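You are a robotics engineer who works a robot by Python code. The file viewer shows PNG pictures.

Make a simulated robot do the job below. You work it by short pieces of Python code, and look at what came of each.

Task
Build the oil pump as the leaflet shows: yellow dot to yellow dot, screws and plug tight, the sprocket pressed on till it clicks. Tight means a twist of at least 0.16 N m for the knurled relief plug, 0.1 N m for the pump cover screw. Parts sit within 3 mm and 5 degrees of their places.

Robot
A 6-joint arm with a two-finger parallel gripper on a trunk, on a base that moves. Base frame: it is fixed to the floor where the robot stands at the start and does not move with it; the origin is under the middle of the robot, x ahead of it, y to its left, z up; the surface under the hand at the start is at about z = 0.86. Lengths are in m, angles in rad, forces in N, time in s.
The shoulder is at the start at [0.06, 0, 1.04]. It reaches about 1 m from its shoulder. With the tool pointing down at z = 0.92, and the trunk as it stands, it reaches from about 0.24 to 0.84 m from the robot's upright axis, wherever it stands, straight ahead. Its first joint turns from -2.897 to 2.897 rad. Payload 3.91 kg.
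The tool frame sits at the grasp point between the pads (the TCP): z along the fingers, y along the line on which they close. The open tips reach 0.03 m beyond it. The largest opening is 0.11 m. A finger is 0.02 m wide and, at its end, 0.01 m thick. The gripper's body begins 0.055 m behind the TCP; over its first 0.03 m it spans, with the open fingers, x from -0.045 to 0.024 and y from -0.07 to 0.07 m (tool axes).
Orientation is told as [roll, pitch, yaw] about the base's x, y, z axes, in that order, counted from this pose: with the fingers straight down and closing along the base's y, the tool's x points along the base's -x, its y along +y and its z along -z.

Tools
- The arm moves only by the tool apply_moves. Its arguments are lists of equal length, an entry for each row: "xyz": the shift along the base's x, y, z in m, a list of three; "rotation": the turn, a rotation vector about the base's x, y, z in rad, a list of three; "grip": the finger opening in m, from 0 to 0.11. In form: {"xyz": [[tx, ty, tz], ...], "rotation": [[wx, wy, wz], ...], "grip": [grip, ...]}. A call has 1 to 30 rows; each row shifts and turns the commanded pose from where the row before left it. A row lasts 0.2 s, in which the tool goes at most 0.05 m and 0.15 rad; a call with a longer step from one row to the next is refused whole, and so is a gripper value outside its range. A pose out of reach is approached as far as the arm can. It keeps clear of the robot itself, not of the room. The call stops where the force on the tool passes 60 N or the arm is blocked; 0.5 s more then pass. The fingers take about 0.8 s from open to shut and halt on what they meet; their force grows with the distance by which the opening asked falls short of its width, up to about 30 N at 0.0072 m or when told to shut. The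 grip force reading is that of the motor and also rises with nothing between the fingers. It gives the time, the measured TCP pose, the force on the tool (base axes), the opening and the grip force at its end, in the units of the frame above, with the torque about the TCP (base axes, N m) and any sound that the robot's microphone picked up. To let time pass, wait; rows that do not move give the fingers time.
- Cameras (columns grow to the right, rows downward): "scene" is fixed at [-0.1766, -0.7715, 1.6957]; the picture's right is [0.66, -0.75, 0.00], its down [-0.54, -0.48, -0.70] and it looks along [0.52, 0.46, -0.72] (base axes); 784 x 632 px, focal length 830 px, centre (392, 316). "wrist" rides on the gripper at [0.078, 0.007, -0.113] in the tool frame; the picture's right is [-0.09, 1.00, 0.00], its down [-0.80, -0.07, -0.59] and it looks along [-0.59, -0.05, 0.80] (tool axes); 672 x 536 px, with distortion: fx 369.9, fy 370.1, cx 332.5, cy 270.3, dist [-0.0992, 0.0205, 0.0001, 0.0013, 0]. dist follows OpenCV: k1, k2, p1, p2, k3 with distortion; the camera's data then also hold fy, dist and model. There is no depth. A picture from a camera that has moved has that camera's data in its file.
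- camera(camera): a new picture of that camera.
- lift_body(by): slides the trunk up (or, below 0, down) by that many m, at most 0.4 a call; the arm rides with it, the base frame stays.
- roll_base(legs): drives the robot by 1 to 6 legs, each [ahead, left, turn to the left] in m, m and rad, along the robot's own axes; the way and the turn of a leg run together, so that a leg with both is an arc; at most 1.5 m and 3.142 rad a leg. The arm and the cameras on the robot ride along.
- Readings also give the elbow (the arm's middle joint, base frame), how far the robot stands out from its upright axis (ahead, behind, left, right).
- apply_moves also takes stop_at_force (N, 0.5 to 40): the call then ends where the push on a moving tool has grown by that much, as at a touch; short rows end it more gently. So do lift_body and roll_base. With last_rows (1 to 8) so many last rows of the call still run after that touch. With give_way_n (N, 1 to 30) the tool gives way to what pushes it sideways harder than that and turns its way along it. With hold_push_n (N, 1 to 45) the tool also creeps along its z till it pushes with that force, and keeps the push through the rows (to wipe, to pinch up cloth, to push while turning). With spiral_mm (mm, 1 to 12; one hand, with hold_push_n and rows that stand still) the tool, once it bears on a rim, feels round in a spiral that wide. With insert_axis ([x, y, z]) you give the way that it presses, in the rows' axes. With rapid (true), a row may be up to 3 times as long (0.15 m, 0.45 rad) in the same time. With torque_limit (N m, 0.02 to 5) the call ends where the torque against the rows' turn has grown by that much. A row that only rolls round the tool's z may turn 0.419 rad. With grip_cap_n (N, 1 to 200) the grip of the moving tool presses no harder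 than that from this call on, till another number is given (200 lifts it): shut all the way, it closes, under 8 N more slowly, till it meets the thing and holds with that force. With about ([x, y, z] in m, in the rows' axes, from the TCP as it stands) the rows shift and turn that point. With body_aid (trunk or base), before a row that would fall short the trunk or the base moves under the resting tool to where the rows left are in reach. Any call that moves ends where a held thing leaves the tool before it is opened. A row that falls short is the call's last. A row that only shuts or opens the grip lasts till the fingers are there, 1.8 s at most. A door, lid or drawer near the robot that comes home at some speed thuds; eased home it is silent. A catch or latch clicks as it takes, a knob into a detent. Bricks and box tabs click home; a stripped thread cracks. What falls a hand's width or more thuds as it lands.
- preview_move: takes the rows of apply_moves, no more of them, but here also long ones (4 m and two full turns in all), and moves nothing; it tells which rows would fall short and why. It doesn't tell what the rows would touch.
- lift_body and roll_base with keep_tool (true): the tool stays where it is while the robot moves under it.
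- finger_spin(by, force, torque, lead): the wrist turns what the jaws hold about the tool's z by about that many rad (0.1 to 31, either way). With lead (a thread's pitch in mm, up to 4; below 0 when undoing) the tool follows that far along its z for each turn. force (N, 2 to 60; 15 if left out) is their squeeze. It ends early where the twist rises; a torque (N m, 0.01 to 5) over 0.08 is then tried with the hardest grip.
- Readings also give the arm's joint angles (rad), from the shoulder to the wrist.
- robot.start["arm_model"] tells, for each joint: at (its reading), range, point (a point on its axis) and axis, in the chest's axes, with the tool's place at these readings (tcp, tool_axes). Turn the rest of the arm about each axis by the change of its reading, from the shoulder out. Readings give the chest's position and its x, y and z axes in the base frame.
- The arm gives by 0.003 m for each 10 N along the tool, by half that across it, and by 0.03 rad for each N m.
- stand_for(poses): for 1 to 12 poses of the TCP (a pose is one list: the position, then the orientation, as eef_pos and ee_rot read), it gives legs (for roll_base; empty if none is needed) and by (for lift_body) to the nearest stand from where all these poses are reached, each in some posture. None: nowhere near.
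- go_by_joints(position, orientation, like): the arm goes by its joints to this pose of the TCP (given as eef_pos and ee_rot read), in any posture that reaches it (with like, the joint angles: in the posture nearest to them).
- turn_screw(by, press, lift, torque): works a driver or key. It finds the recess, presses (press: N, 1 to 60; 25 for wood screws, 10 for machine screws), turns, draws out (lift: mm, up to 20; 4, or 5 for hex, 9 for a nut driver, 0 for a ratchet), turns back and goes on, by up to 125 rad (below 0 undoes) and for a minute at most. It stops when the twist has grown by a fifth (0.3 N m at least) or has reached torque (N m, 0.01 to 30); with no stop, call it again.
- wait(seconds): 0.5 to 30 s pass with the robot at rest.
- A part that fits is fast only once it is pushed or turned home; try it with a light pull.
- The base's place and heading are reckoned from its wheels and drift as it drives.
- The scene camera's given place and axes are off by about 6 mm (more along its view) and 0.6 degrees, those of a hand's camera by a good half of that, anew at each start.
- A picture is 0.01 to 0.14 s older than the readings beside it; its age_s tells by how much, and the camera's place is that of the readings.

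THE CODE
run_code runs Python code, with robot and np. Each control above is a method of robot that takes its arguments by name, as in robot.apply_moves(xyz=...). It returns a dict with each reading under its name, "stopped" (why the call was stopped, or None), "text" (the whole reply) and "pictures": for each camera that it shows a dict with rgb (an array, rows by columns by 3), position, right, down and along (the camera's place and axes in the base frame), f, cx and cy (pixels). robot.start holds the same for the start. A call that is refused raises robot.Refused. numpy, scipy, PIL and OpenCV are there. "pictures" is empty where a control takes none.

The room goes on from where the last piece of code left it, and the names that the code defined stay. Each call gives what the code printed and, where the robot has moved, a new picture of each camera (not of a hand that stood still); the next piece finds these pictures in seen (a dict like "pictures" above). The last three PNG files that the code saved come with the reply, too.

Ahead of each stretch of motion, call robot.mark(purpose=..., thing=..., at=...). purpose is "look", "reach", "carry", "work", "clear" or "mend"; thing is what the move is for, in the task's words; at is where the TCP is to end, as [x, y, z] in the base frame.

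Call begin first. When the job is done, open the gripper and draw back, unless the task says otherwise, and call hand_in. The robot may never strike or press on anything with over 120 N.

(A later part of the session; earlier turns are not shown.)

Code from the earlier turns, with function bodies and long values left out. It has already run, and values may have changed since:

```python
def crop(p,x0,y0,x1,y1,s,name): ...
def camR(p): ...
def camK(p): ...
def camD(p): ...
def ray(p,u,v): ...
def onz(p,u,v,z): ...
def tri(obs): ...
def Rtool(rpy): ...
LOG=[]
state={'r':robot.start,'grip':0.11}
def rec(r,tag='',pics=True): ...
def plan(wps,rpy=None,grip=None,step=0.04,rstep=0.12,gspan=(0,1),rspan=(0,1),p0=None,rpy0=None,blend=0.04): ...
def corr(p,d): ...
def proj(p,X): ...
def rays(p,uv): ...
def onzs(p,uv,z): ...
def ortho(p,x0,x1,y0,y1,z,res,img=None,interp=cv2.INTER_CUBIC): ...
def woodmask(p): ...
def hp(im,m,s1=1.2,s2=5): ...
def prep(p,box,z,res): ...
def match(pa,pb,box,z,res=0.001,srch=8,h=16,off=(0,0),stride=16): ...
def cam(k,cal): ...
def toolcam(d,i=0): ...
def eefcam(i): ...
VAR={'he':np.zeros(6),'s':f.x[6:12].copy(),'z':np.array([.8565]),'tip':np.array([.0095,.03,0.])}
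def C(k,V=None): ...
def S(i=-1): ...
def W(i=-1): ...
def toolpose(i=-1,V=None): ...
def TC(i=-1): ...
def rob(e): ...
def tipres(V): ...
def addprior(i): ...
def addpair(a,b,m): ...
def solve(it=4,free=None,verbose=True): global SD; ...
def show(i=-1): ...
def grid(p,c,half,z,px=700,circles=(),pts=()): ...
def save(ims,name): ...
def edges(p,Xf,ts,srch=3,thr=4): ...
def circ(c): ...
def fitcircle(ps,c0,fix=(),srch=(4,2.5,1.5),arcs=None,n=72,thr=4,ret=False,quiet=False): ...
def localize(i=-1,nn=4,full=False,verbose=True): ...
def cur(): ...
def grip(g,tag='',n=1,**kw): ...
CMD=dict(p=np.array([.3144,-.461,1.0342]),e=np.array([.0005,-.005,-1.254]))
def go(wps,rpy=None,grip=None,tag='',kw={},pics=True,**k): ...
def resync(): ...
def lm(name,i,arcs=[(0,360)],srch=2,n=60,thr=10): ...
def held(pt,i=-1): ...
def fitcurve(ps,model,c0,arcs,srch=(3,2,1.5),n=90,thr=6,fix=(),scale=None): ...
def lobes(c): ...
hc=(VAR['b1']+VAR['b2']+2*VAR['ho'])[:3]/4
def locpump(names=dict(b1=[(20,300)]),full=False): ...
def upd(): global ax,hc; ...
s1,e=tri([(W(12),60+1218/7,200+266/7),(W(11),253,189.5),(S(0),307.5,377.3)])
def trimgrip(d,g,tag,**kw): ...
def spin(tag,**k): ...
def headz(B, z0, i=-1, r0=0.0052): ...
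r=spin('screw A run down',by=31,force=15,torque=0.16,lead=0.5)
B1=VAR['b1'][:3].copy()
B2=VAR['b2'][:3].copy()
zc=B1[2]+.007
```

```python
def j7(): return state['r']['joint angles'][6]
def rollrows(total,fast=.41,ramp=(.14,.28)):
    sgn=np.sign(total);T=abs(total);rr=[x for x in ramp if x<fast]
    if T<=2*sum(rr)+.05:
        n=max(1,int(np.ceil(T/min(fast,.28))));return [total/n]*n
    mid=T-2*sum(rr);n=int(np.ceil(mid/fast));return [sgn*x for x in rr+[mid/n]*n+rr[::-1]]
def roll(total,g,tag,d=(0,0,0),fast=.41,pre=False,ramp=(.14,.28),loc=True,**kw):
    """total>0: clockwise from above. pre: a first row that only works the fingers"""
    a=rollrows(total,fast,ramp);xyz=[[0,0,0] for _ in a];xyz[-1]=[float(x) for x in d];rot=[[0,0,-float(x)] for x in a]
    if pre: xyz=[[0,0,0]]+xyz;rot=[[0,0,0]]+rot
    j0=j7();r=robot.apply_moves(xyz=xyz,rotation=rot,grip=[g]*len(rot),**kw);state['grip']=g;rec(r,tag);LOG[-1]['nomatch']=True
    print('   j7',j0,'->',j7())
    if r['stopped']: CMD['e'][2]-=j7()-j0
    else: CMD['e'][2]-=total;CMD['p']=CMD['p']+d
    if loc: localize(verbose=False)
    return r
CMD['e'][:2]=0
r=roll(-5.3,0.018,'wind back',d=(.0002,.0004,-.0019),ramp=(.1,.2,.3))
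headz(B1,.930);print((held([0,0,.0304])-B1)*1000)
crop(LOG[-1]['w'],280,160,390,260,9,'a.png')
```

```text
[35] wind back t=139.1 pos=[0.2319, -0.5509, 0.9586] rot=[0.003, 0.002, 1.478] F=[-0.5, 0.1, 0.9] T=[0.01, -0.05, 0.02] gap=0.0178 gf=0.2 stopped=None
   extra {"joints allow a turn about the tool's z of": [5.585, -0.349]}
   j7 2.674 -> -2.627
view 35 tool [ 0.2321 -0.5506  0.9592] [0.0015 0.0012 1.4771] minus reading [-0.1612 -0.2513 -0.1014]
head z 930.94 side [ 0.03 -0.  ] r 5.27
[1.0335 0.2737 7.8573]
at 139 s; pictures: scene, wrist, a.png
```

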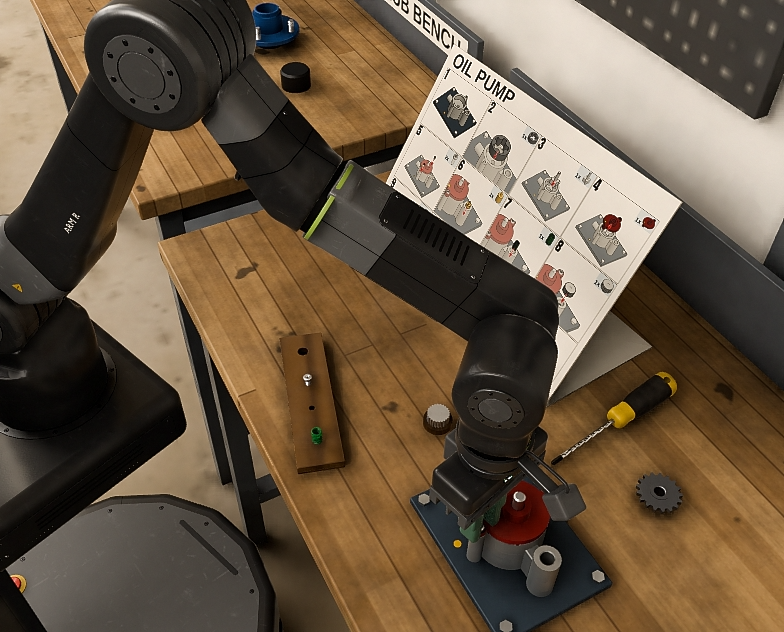

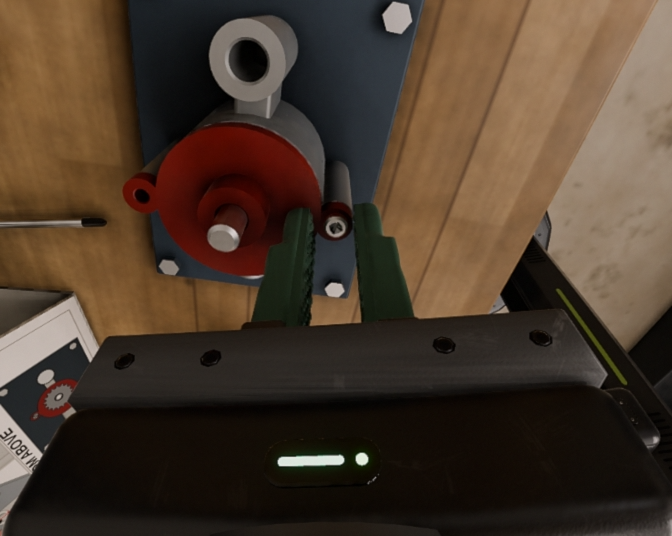

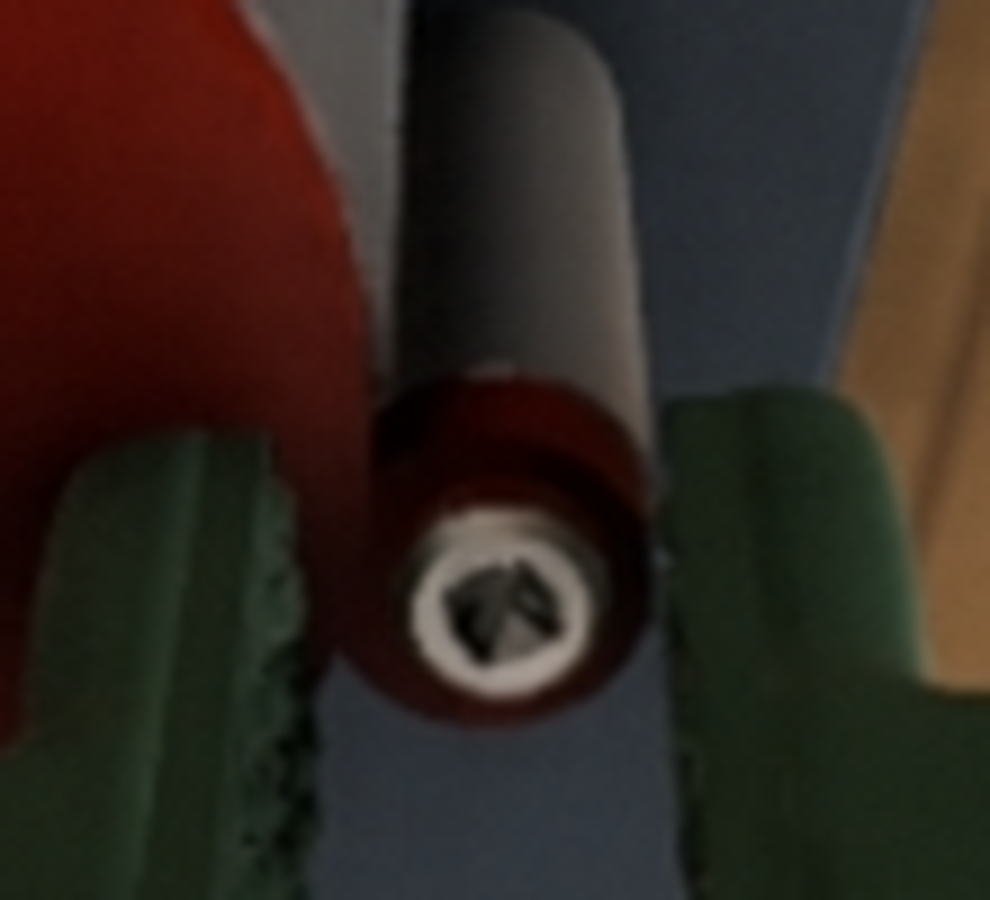

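```python
r=trimgrip([-.0007,-.0002,-.0003],0.0,'screw A regripped')
localize(verbose=False)
crop(LOG[-1]['w'],280,160,390,260,6,'a.png')
r=roll(5.3,0.0,'screw A tighten',fast=.2,ramp=(.1,),torque_limit=0.15)
headz(B1,.930)
crop(LOG[-1]['w'],280,160,390,260,6,'b.png')
```

```text
[36] screw A regripped t=140.0 pos=[0.2314, -0.5511, 0.9596] rot=[0.002, -0.003, 1.475] F=[2.3, 2.1, 3.2] T=[0.03, -0.06, -0.04] gap=0.0093 gf=30.1 stopped=None
   extra {"joints allow a turn about the tool's z of": [5.585, -0.349]}
view 36 tool [ 0.231  -0.5508  0.9594] [ 0.0012 -0.0022  1.4751] minus reading [-0.5258  0.0272 -0.4237]
[37] screw A tighten t=143.3 pos=[0.2312, -0.5513, 0.9601] rot=[-0.002, 0.005, 0.256] F=[-0.3, -0.9, -0.1] T=[0.02, 0.01, 0.01] gap=0.0093 gf=29.6 stopped=stopped in row 8: the torque grew by the amount asked; the commanded pose is now the measured one
   extra {"joints allow a turn about the tool's z of": [4.363, -1.571], 'stopped in row 8': 'the torque grew by the amount asked; the commanded pose is now the measured one'}
   j7 -2.628 -> -1.407
view 37 tool [ 0.2308 -0.5509  0.9601] [-0.0008  0.0031  0.2542] minus reading [ 0.2456 -0.0522  0.1551]
head z 930.77 side [-0.01  0.05] r 5.19
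at 143 s; pictures: scene, wrist, a.png, b.png
```

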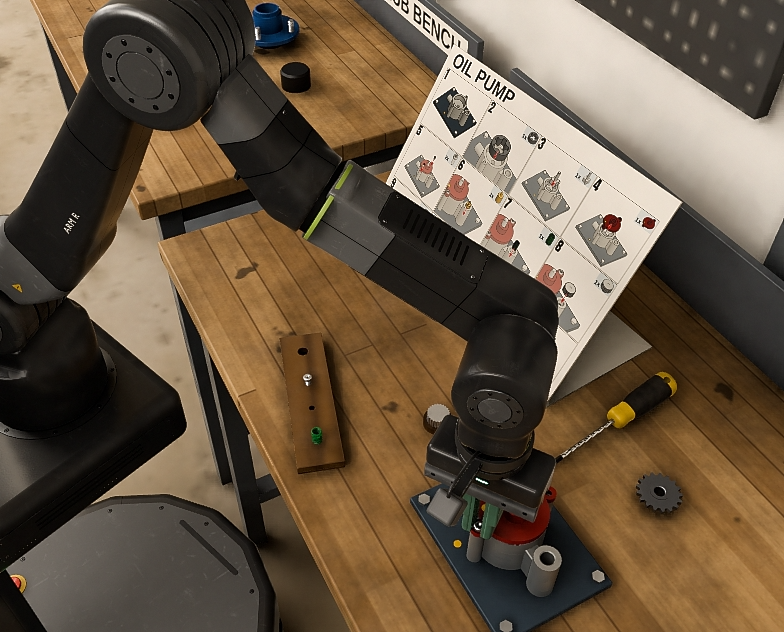

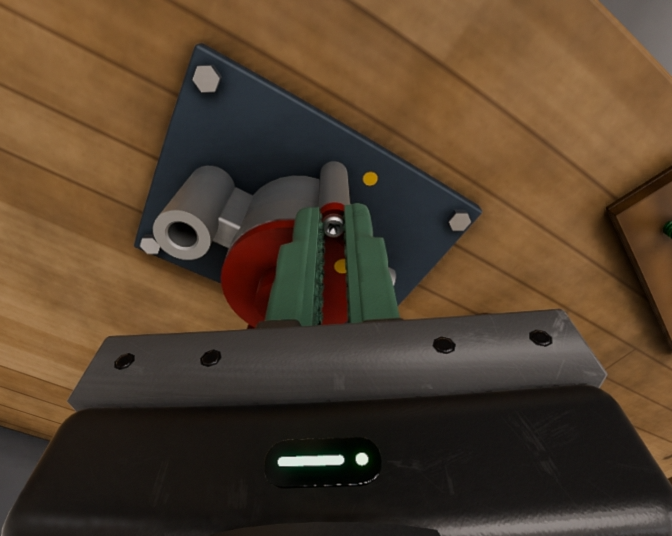

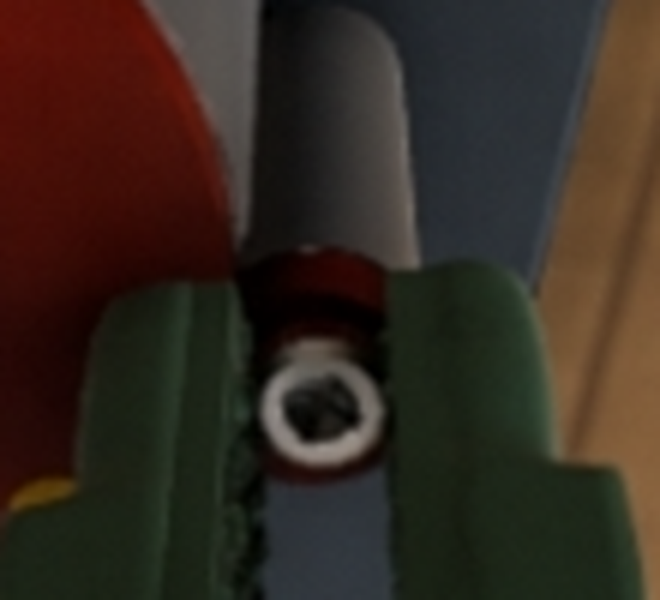

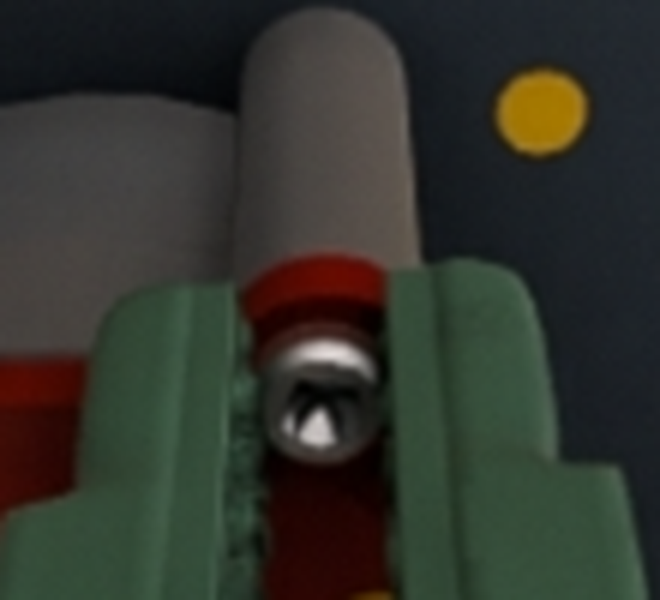

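```python
save([grid(W(i),B1,.008,.9325,390) for i in (34,35,36,37)],'a.png')
def meanFT(n=4):
    F=[];T=[]
    for i in range(n):
        r=robot.wait(seconds=.5);F.append(r.get('mean force',r['contact_force']));T.append(r['wrist_torque'])
    state['r']=r
    print('mean F',np.mean(F,0),'Tz',np.array(T)[:,2],'mean T',np.mean(T,0));return np.mean(T,0)
resync();CMD['e'][:2]=0
r=roll(0.08,0.0,'screw A check twist')
meanFT(3)
save([grid(W(i),B1,.008,.9325,390) for i in (37,38)],'b.png')
```

```text
[38] screw A check twist t=143.8 pos=[0.231, -0.5513, 0.9601] rot=[-0.001, 0.003, 0.18] F=[-0.6, 0.5, 0.2] T=[0.02, -0.03, 0.14] gap=0.009 gf=30.8 stopped=None
   extra {"joints allow a turn about the tool's z of": [4.189, -1.571]}
   j7 -1.407 -> -1.333
view 38 tool [ 0.2305 -0.551   0.9601] [0.0002 0.0027 0.1817] minus reading [ 0.2096 -0.1758 -0.3314]
mean F [ 0.2967  0.9433 -1.1633] Tz [0.09 0.03 0.02] mean T [ 0.0067 -0.0433  0.0467]
at 145 s; pictures: scene, wrist, a.png, b.png
```

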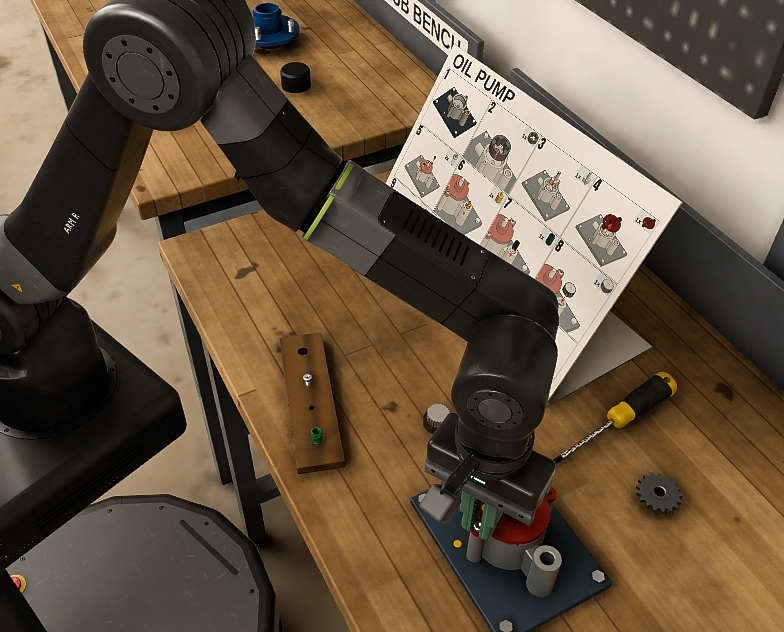

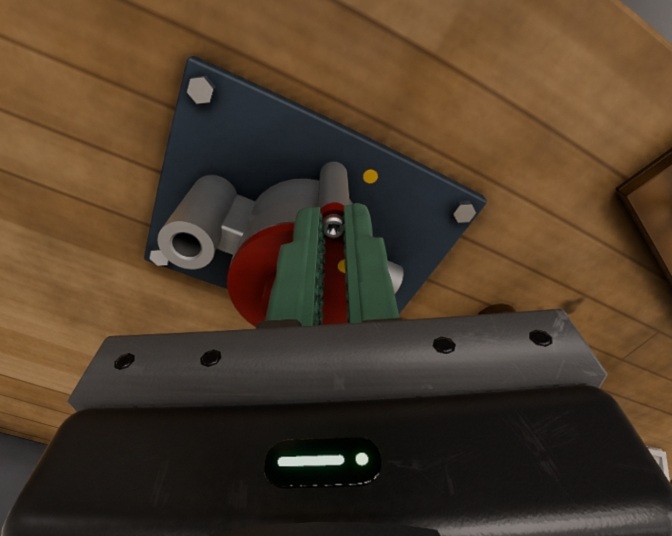

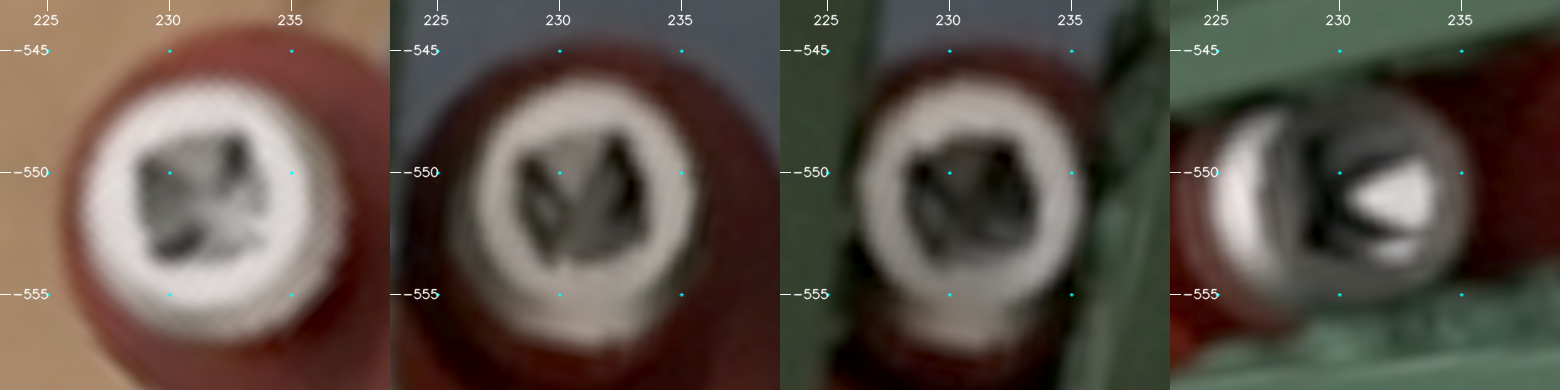

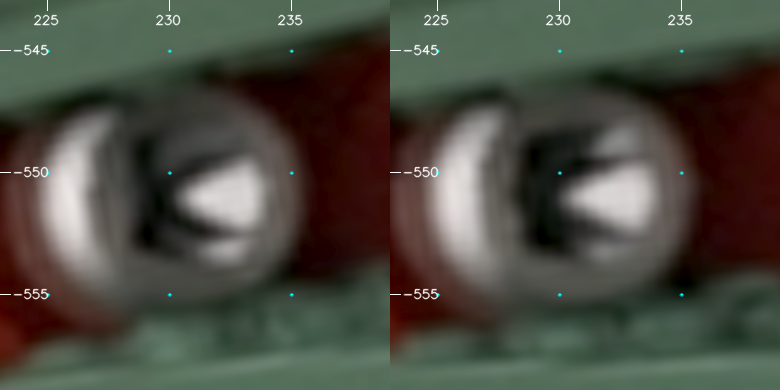

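```python
def twist(n,da,dz,tag,**kw):
    j0=j7();xyz=[[0,0,dz]]+[[0,0,0]]*(n-1)
    r=robot.apply_moves(xyz=xyz,rotation=[[0,0,-da]]*n,grip=[0.0]*n,**kw);rec(r,tag);LOG[-1]['nomatch']=True;localize(verbose=False)
    print('   j7',j0,'->',j7())
    if r['stopped']: CMD['e'][2]-=j7()-j0;resync()
    else: CMD['e'][2]-=n*da;CMD['p']=CMD['p']+[0,0,dz]
    return r
r=twist(8,.08,-.0013,'screw A final twist',torque_limit=0.24)
headz(B1,.930)
save([grid(W(i),B1,.008,.9325,390) for i in (37,38,39)],'b.png')
```

```text
[39] screw A final twist t=147.2 pos=[0.2309, -0.551, 0.96] rot=[0.0, 0.0, -0.46] F=[0.8, 2.4, 3.4] T=[0.1, -0.07, 0.07] gap=0.0091 gf=30.0 stopped=None
   extra {"joints allow a turn about the tool's z of": [3.665, -2.269]}
view 39 tool [ 0.2304 -0.5506  0.96  ] [ 0.0001 -0.0008 -0.4607] minus reading [-0.3867  0.6581 -0.2364]
   j7 -1.332 -> -0.695
head z 930.44 side [0.04 0.07] r 5.14
at 147 s; pictures: scene, wrist, b.png
```

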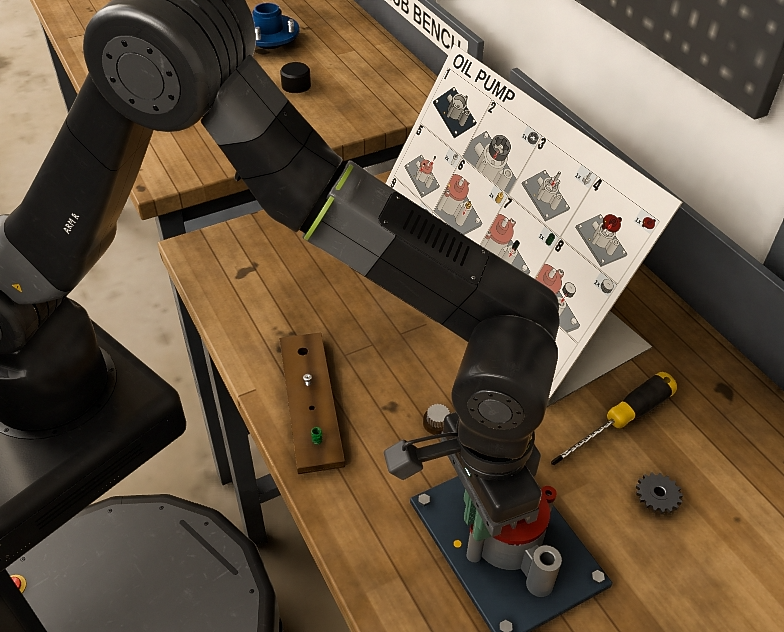

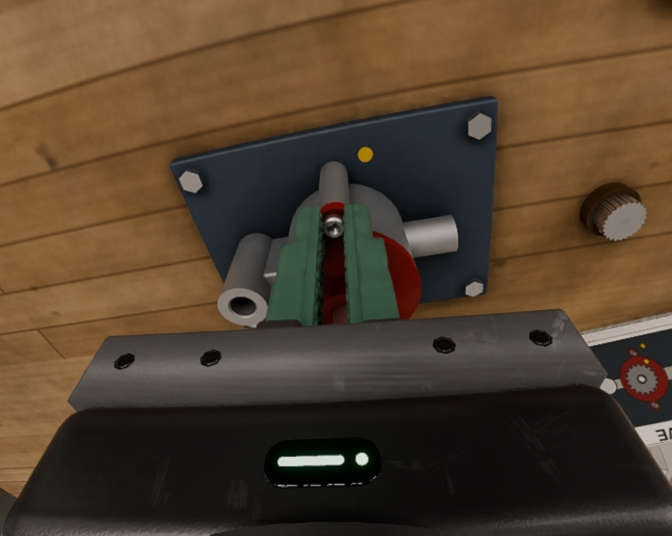

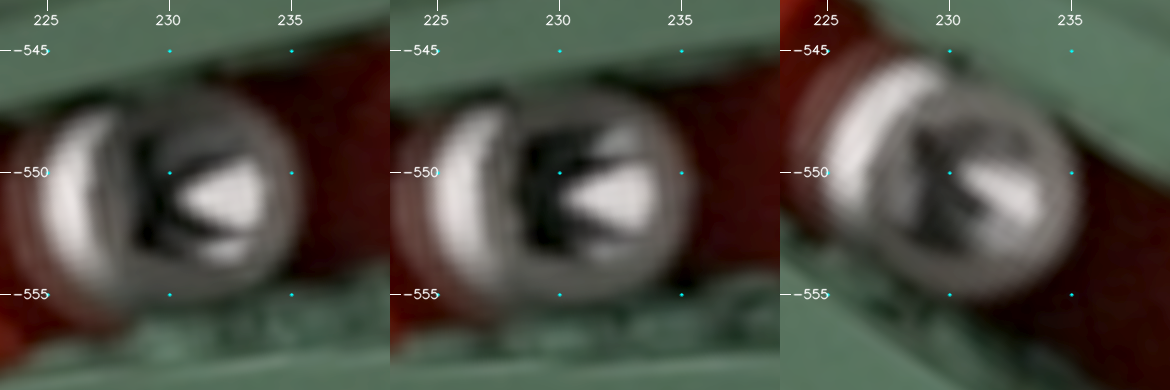

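```python
robot.mark(purpose='clear',thing='pump cover screw',at=[B1[0],B1[1],0.961])
r=robot.apply_moves(xyz=[[0,0,.001],[0,0,0]],rotation=[[0,0,0]]*2,grip=[.02,.02]);state['grip']=.02;rec(r,'screw A released');CMD['p'][2]+=.001;LOG[-1]['nomatch']=True
localize(verbose=False);headz(B1,.930);print(CMD)
crop(LOG[-1]['w'],280,160,390,260,8,'b.png')
resync()
s1c=fitcircle([W(27),W(28),W(11),W(12),S(0)],np.r_[s1,.0054],srch=(2,1.5))
robot.mark(purpose='reach',thing='pump cover screw',at=[s1c[0],s1c[1],0.910])
c=CMD['p']
r=go([[c[0],c[1],1.02],[s1c[0],s1c[1]-.02,1.0],[s1c[0],s1c[1],.925]],[0,0,0.2],0.02,'above screw B',rspan=(.15,.85),step=.045,blend=.045)
localize();p,R=toolpose()
s1c=fitcircle([W(),W(27),W(28),W(11),W(12),S(0)],s1c,srch=(2,1.5))
c=fitcircle([W()],s1c,fix=[2],srch=(2,1.5));print((c[:3]-p)*1000)
crop(LOG[-1]['s'],455,465,575,580,8,'a.png')
```

```text
[40] screw A released t=148.0 pos=[0.231, -0.5512, 0.9598] rot=[0.0, 0.0, -0.461] F=[-0.1, 0.4, -0.2] T=[0.02, 0.01, 0.0] gap=0.0202 gf=0.0 stopped=None
   extra {"joints allow a turn about the tool's z of": [3.665, -2.269]}
view 40 tool [ 0.2297 -0.5511  0.9593] [ 0.0009  0.     -0.4627] minus reading [-0.5846  0.1375 -0.2903]
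head z 930.60 side [-0.03 -0.06] r 5.20
{'p': array([ 0.2308, -0.5509,  0.9598]), 'e': array([ 0.    ,  0.    , -0.4658])}
circle mm [ 277.54 -249.51  883.91    5.27] med res px 0.16 n 351
[41] above screw B t=150.6 pos=[0.2779, -0.2486, 0.926] rot=[0.001, 0.003, 0.194] F=[0.5, -0.2, 0.3] T=[-0.02, 0.0, -0.01] gap=0.0202 gf=0.1 stopped=None
   extra {"joints allow a turn about the tool's z of": [3.84, -2.094]}
matches {'s': (28, 0.07), 12: (9, 0.21), 11: (12, 0.15)}
view 41 tool [ 0.277  -0.2492  0.9259] [0.0017 0.0025 0.1937] minus reading [-0.6424 -0.021  -0.4182]
circle mm [ 277.58 -249.54  883.92    5.3 ] med res px 0.23 n 422
circle mm [ 277.65 -249.61  883.92    5.34] med res px 0.13 n 72
[  0.6784  -0.4061 -41.9612]
at 151 s; pictures: scene, wrist, b.png, a.png
```

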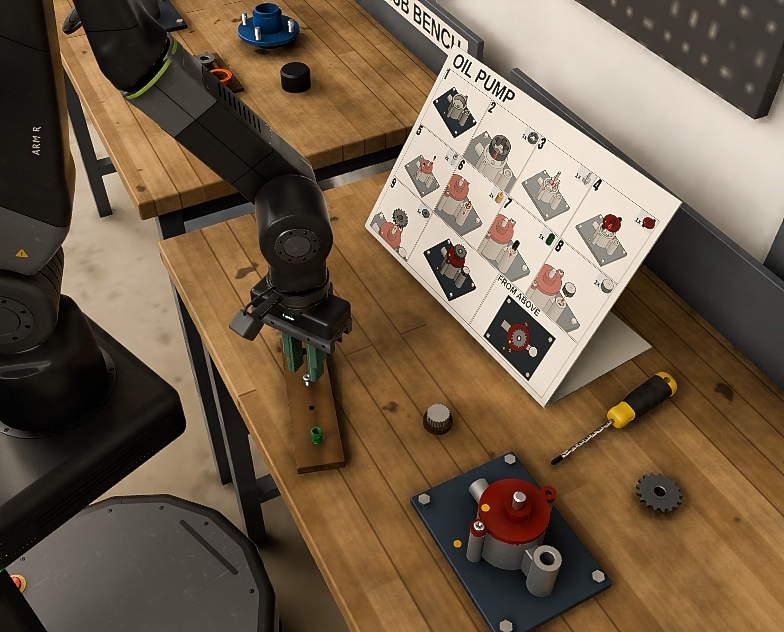

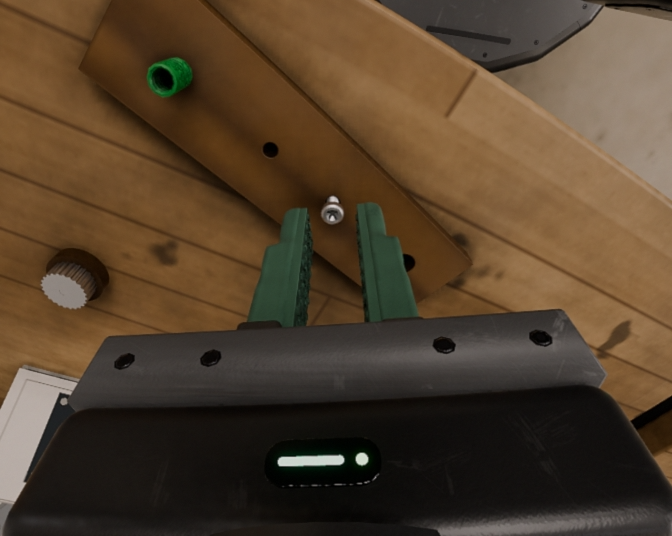

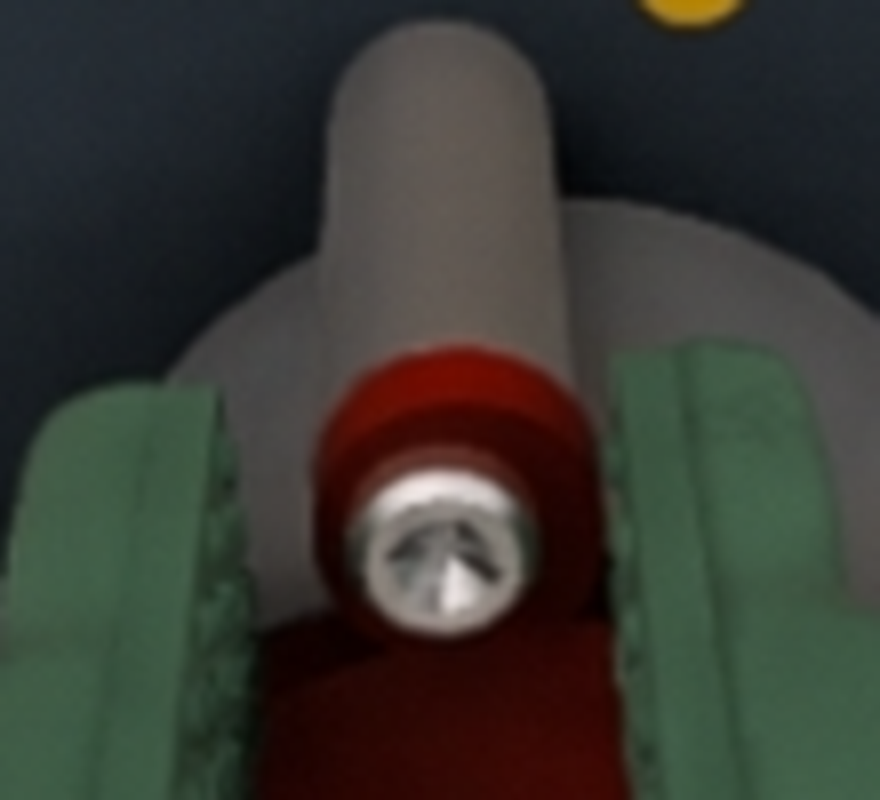

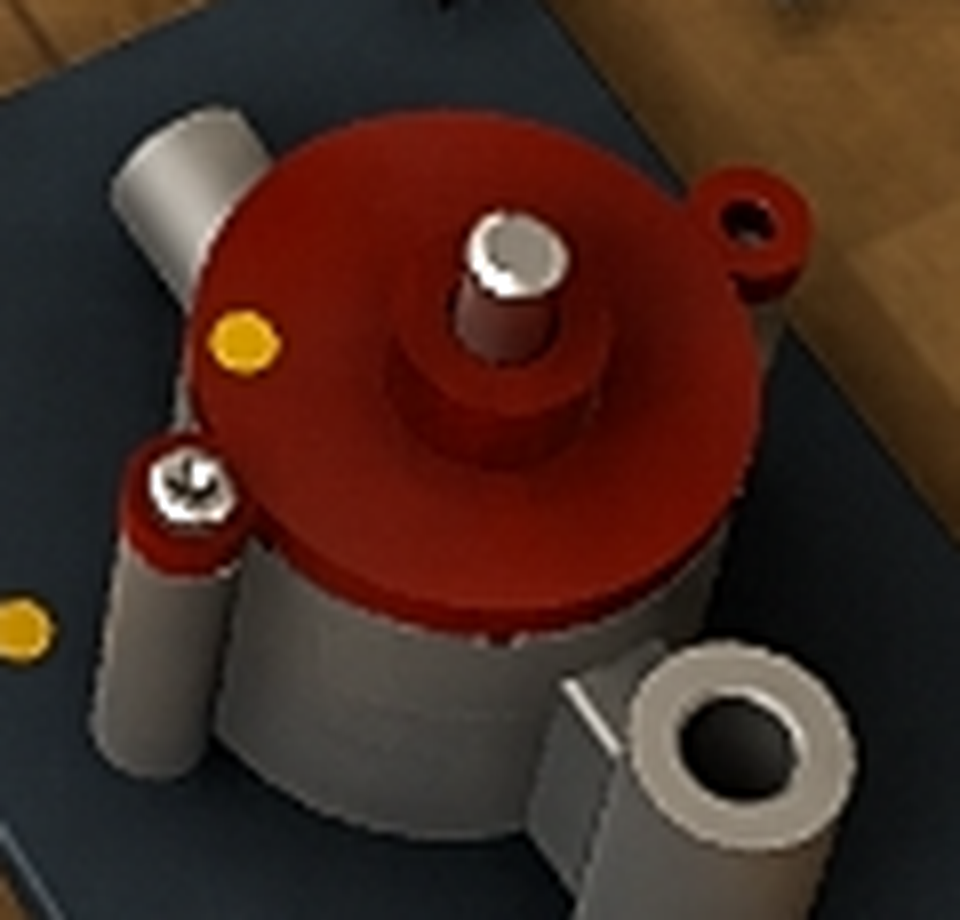

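```python
r=go([CMD['p']+[.0006,-.0004,.9102-p[2]]],None,None,'at screw B',step=.012)
localize(verbose=False);p,R=toolpose()
c=fitcircle([W()],s1c,fix=[2],srch=(2,1.5));d=R.T@(c[:3]-p);print(d*1000)
if np.hypot(d[0],d[1])<.0006 and abs(d[2]-.0263)<.001: r=grip(0.0,'screw B gripped');LOG[-1]['nomatch']=True
else: r=trimgrip(np.r_[(c[:2]-p[:2])*.8,.0263-d[2]],0.0,'screw B gripped')
localize(verbose=False);p,R=toolpose()
c=fitcircle([W()],s1c,fix=[2],srch=(2,1.5));hB=R.T@(c[:3]-p);print(hB*1000)
eb=fitcircle([S(41)],np.r_[B2[:2],zc,.0085],fix=[2,3],srch=(2,1.5),arcs=[[(-150,120)]]);print((eb[:3]-B2)*1000)
eb=fitcircle([S(29)],np.r_[B2[:2],zc,.0085],fix=[2,3],srch=(2,1.5),arcs=[[(-150,120)]]);print((eb[:3]-B2)*1000)
c=CMD['p']
rows=plan([[c[0],c[1],1.0],[B2[0],B2[1],1.025],[B2[0],B2[1],.983]],[0,0,1.62],None,p0=CMD['p'],rpy0=CMD['e'],rspan=(.15,.9),step=.045,rstep=.14,blend=.045)
print(len(rows['grip']),robot.preview_move(**rows)['text'])
```

```text
[42] at screw B t=151.5 pos=[0.279, -0.2492, 0.9107] rot=[0.001, 0.001, 0.194] F=[0.5, 0.9, 0.5] T=[0.02, 0.02, 0.01] gap=0.0202 gf=0.1 stopped=None
   extra {"joints allow a turn about the tool's z of": [3.84, -2.094]}
view 42 tool [ 0.2786 -0.2496  0.9102] [0.0022 0.0014 0.1935] minus reading [-0.59    0.0636 -0.5903]
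circle mm [ 277.67 -249.7   883.92    5.27] med res px 0.11 n 58
[ 0.8815  0.0147 26.3133]
[43] screw B gripped t=152.4 pos=[0.2777, -0.2498, 0.9084] rot=[-0.006, -0.002, 0.195] F=[-0.5, -0.5, 0.3] T=[0.0, -0.01, 0.0] gap=0.01 gf=29.6 stopped=None
   extra {"joints allow a turn about the tool's z of": [3.84, -2.094]}
view 43 tool [ 0.2771 -0.25    0.9093] [-0.0051 -0.0029  0.1932] minus reading [-0.0554  0.2067  0.2454]
circle mm [ 277.67 -249.7   883.92    5.2 ] med res px 0.25 n 50
[-0.5165  0.3513 25.3736]
circle mm [ 313.19 -580.79  927.95    8.5 ] med res px 0.12 n 53
[0.481  0.1105 6.895 ]
circle mm [ 312.75 -581.16  927.95    8.5 ] med res px 0.12 n 53
[ 0.0454 -0.2615  6.895 ]
16 every row is in reach
at 152 s; pictures: scene, wrist
```

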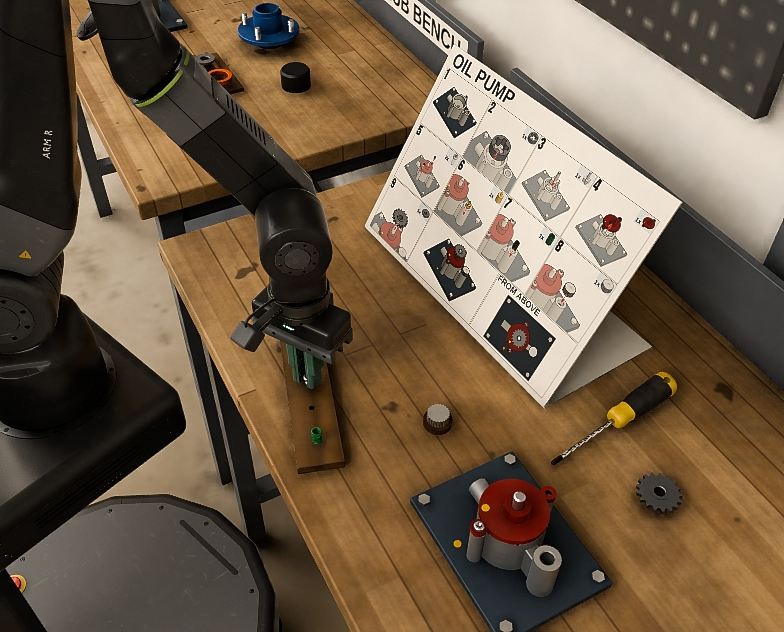

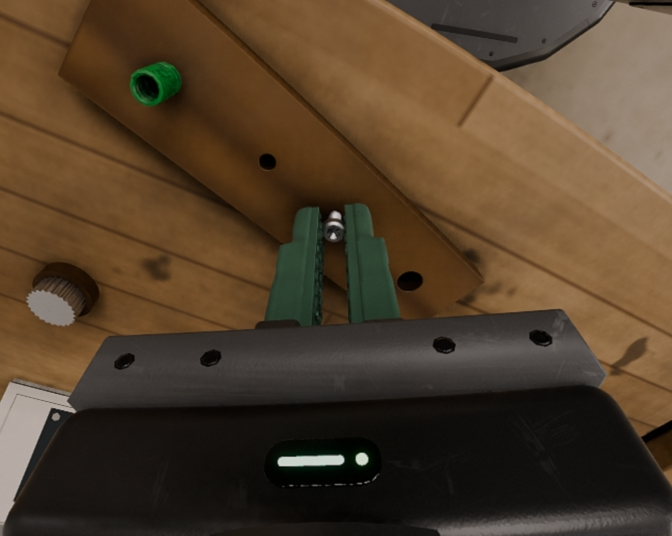

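```python
robot.mark(purpose='carry',thing='pump cover screw',at=[B2[0],B2[1],0.961])
c=CMD['p']
r=go([[c[0],c[1],1.0],[B2[0],B2[1],1.025],[B2[0],B2[1],.982]],[0,0,1.62],None,'screw B over ear',rspan=(.15,.9),step=.045,rstep=.14,blend=.045)
locpump({});print(state['r']['joint angles'])
c=fitcircle([TC()],np.r_[hB,.0051],fix=[2],srch=(2,1.5))
tipB=np.r_[hB[:2],.046];print((held(tipB)-B2)*1000)
print(proj(TC(),[tipB+[.003,0,-.001]]))
crop(LOG[-1]['w'],280,160,390,260,9,'a.png')
save([grid(W(),B2,.015,zc,600,[np.r_[B2[:2],.0085],np.r_[B2[:2],.003]])],'b.png')
```

```text
[44] screw B over ear t=156.0 pos=[0.3143, -0.5804, 0.9816] rot=[-0.005, 0.001, 1.618] F=[-0.2, 0.0, 1.1] T=[0.01, 0.02, -0.03] gap=0.01 gf=30.0 stopped=None
   extra {"joints allow a turn about the tool's z of": [5.585, -0.349]}
view 44 tool [ 0.3148 -0.5811  0.9819] [-0.0053  0.0021  1.6188] minus reading [ 0.0835 -0.0796 -0.2073]
view 44 tool [ 0.3148 -0.5811  0.9819] [-0.0053  0.0021  1.6188] minus reading [ 0.0836 -0.0795 -0.2074]
[1.056, 0.888, 0.0, 1.007, 0.005, 1.239, -2.676]
circle mm [-0.57  0.35 25.37  5.19] med res px 0.28 n 47
[ 1.9369  0.2297 14.8396]
[[333.8575 205.5284]]
at 156 s; pictures: scene, wrist, a.png, b.png
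```

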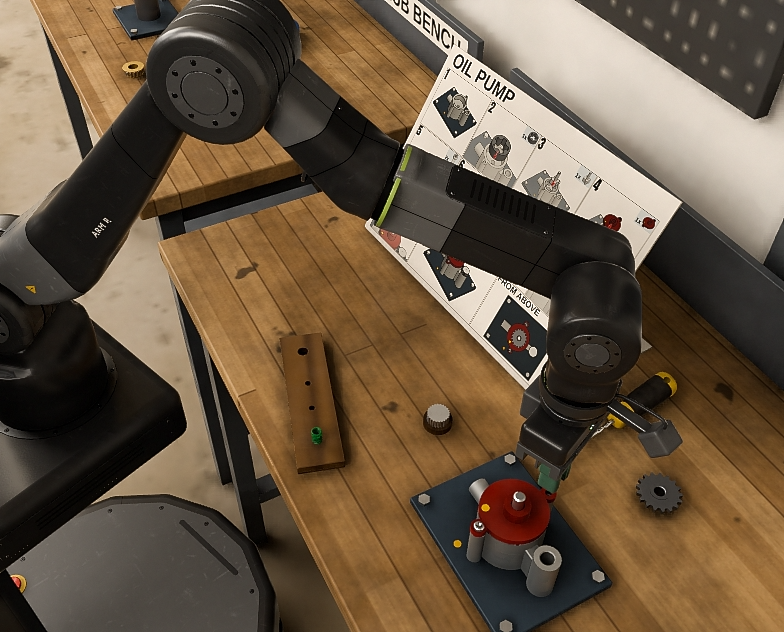

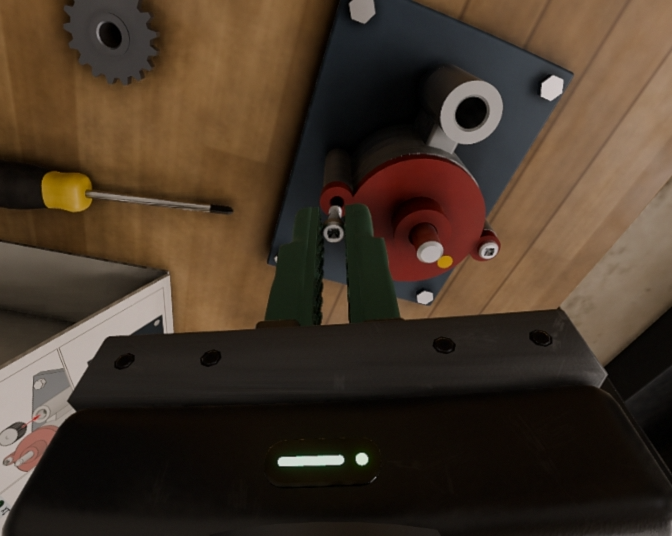

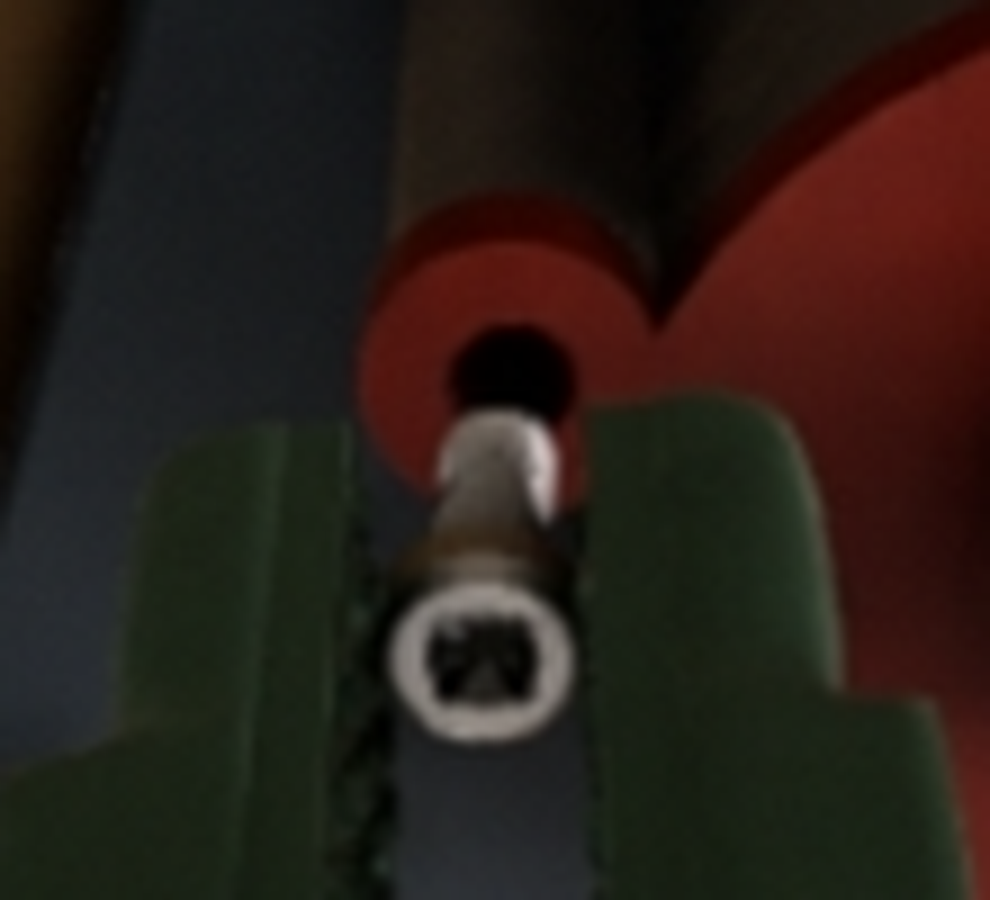

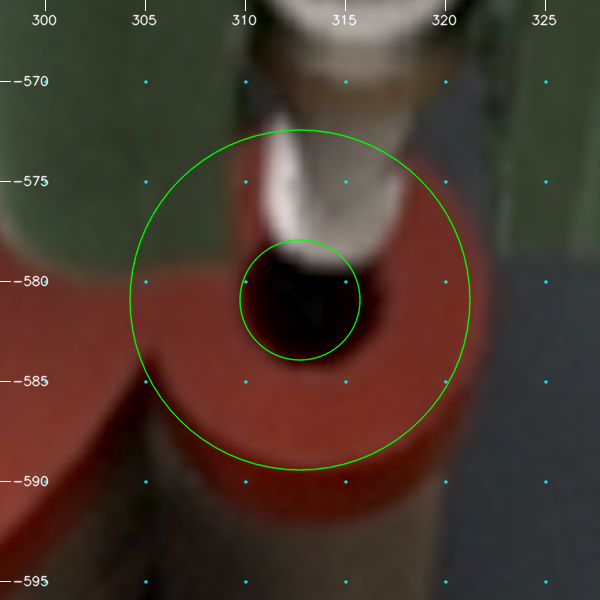

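```python
tipB[1]=.00095;p,R=toolpose()
r=go([CMD['p']+[-.0008,-.0001,.9755-p[2]]],None,None,'screw B at ear',step=.005)
locpump({});err=held(tipB)-B2-[.00035,0,0];print(err*1000)
crop(LOG[-1]['w'],280,160,390,260,6,'a.png')
if np.hypot(*err[:2])<.0007:
    a=CMD['p']+[-err[0]*.7,-err[1]*.7,-.0005]
    r=go([a,a+[0,0,-.0165]],None,None,'screw B in',step=.0015,blend=.0005,kw=dict(stop_at_force=3.5))
    locpump({});print((held(tipB)-B2)*1000);headz(B2,.9355)
    crop(LOG[-1]['w'],280,160,390,260,6,'b.png')
```

```text
[45] screw B at ear t=156.8 pos=[0.3131, -0.581, 0.9761] rot=[-0.007, 0.002, 1.617] F=[0.7, 0.6, 0.3] T=[-0.02, 0.02, -0.02] gap=0.01 gf=30.8 stopped=None
   extra {"joints allow a turn about the tool's z of": [5.585, -0.349]}
view 45 tool [ 0.3134 -0.5813  0.976 ] [-0.0058  0.0026  1.6177] minus reading [0.0432 0.1472 0.6156]
view 45 tool [ 0.3134 -0.5813  0.976 ] [-0.0058  0.0026  1.6177] minus reading [0.0432 0.1472 0.6156]
[-0.4038 -0.0099  8.8894]
[46] screw B in t=159.8 pos=[0.3132, -0.5793, 0.9602] rot=[-0.008, 0.002, 1.618] F=[0.0, 0.3, 0.3] T=[0.04, 0.01, -0.01] gap=0.01 gf=29.6 stopped=stopped in row 12: the force on the tool changed by as much as was asked; the commanded pose now lies on the row's line, as far along as the tool got
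   extra {"joints allow a turn about the tool's z of": [5.585, -0.349], 'stopped in row 12': "the force on the tool changed by as much as was asked; the commanded pose now lies on the row's line, as far along as the tool got"}
clock: 159.8
eef_pos: [0.3132, -0.5793, 0.9602]
ee_rot: [-0.008, 0.002, 1.618]
contact_force: [0.0, 0.3, 0.3]
wrist_torque: [0.04, 0.01, -0.01]
finger_gap: 0.01
grip_force: 29.6
joint angles: [1.058, 0.909, 0.0, 1.028, 0.005, 1.197, -2.677]
elbow: [0.2121, -0.2688, 1.3429]
joints allow a turn about the tool's z of: [5.585, -0.349]
trunk travel left (down, up): [-0.455, 0.085]
robot x, y, heading: [0.0021, -0.0015, -0.001]
stands out: [0.42, 0.28, 0.28, 0.683]
chest position: [0.0001, -0.0022, 1.0406]
chest axes: [[1.0, 0.0001, -0.0005], [-0.0001, 1.0, 0.002], [0.0005, -0.002, 1.0]]
stopped in row 12: the force on the tool changed by as much as was asked; the commanded pose now lies on the row's line, as far along as the tool got
view 46 tool [ 0.3127 -0.5806  0.9611] [-0.006   0.0011  1.6179] minus reading [-0.1525 -0.6729  0.3523]
view 46 tool [ 0.3127 -0.5806  0.9611] [-0.006   0.0011  1.6179] minus reading [-0.1524 -0.673   0.3528]
[-0.721   0.7471 -5.9144]
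head z 937.23 side [ 0.07 -0.  ] r 4.51
at 160 s; pictures: scene, wrist, a.png, b.png
```

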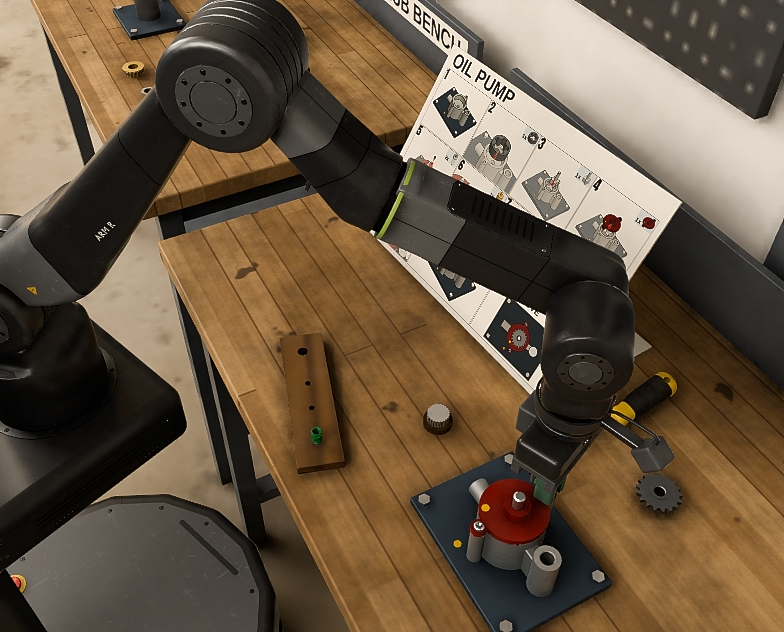

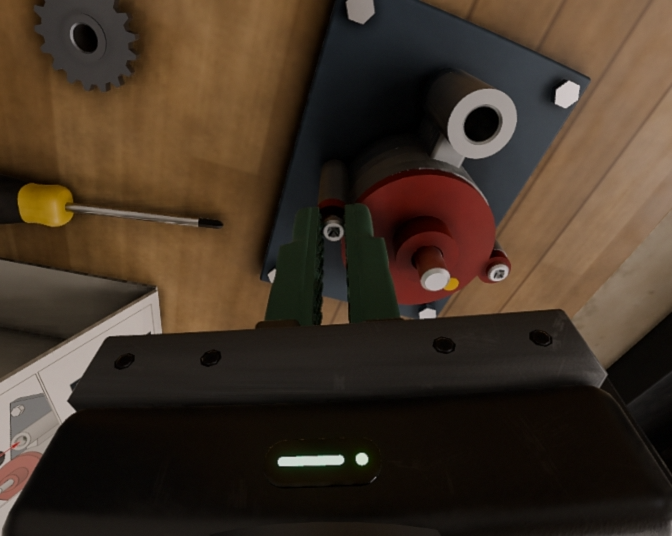

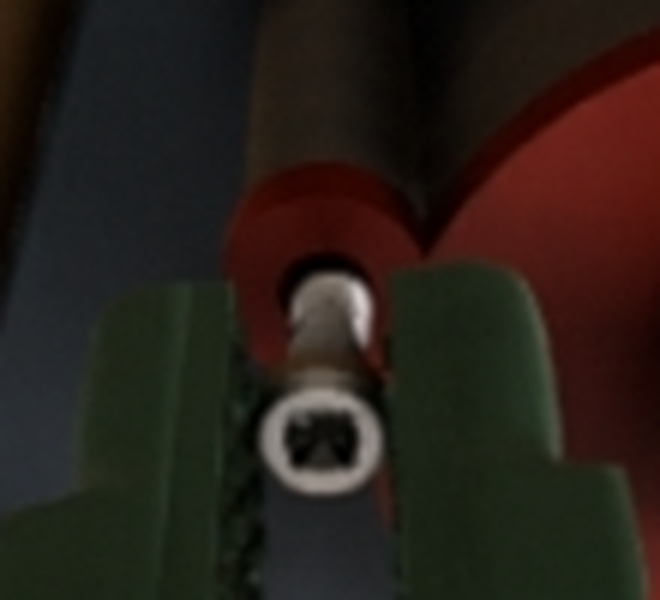

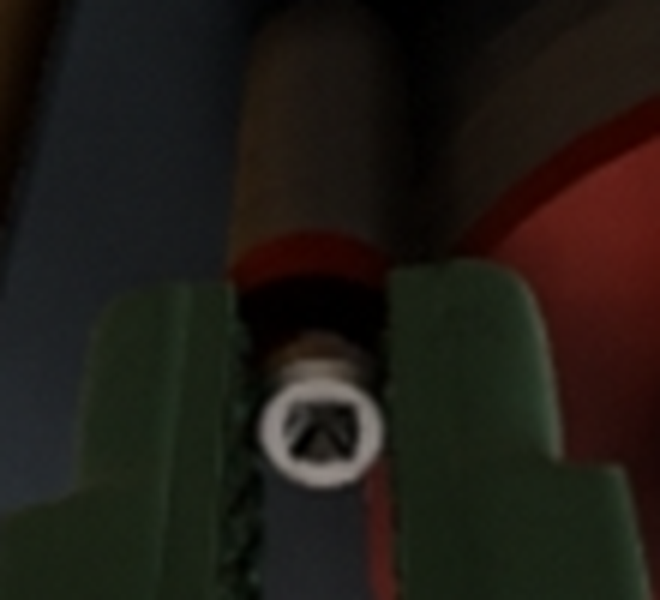

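```python
def fwd(total,dz,tag,close=True,fast=.41,ramp=(.14,.28),fix=(0,0,0),g=0.0,**kw):
    a=np.array(rollrows(total,fast,ramp));xyz=[[0,0,float(dz*x/total)] for x in a];rot=[[0,0,-float(x)] for x in a]
    rot[0]=[float(fix[0]),float(fix[1]),rot[0][2]]
    if close: xyz=[[0,0,0]]+xyz;rot=[[0,0,0]]+rot
    j0=j7();r=robot.apply_moves(xyz=xyz,rotation=rot,grip=[g]*len(rot),**kw);state['grip']=g;rec(r,tag);LOG[-1]['nomatch']=True
    print('   j7',j0,'->',j7());localize(verbose=False)
    if r['stopped']: CMD['e'][2]-=j7()-j0;resync()
    else: CMD['e'][2]-=total;CMD['p']=CMD['p']+[0,0,dz]
    return r
def topz(B,z0,i=-1): return headz(B,z0,i,.0045)
try:
    r=fwd(5.4,-.0011,'B stroke 1',close=False,fix=(.004,-.001),torque_limit=.15);CMD['e'][:2]=0
    if not r['stopped']:
        p,R=toolpose()
        r=roll(-5.4,.018,'B back 1',pre=True,d=np.r_[(B2-p)[:2]*.5,0]);topz(B2,.9364)
        crop(LOG[-1]['w'],280,160,390,260,6,'b.png')
except robot.Refused as ex: print('refused',ex)
```

```text
[47] B stroke 1 t=163.4 pos=[0.3127, -0.5812, 0.9599] rot=[-0.004, -0.003, 2.5] F=[-2.8, -1.0, 3.2] T=[-0.01, 0.01, 0.04] gap=0.01 gf=30.1 stopped=None
   extra {"joints allow a turn about the tool's z of": [0.175, -5.585]}
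   j7 -2.677 -> 2.726
view 47 tool [ 0.3126 -0.581   0.9605] [-0.0034 -0.0039  2.4997] minus reading [-0.1943  0.0945 -0.1247]
[48] B back 1 t=167.7 pos=[0.3142, -0.5818, 0.9607] rot=[0.001, -0.004, 1.621] F=[0.6, 0.3, 0.0] T=[-0.02, 0.01, -0.02] gap=0.0177 gf=0.1 stopped=None
   extra {"joints allow a turn about the tool's z of": [5.585, -0.349]}
   j7 2.726 -> -2.676
view 48 tool [ 0.3138 -0.5817  0.9602] [ 0.0017 -0.0046  1.6219] minus reading [-0.3995  0.2343 -0.5333]
head z 936.11 side [ 0.09 -0.  ] r 4.48
at 168 s; pictures: scene, wrist, b.png
```

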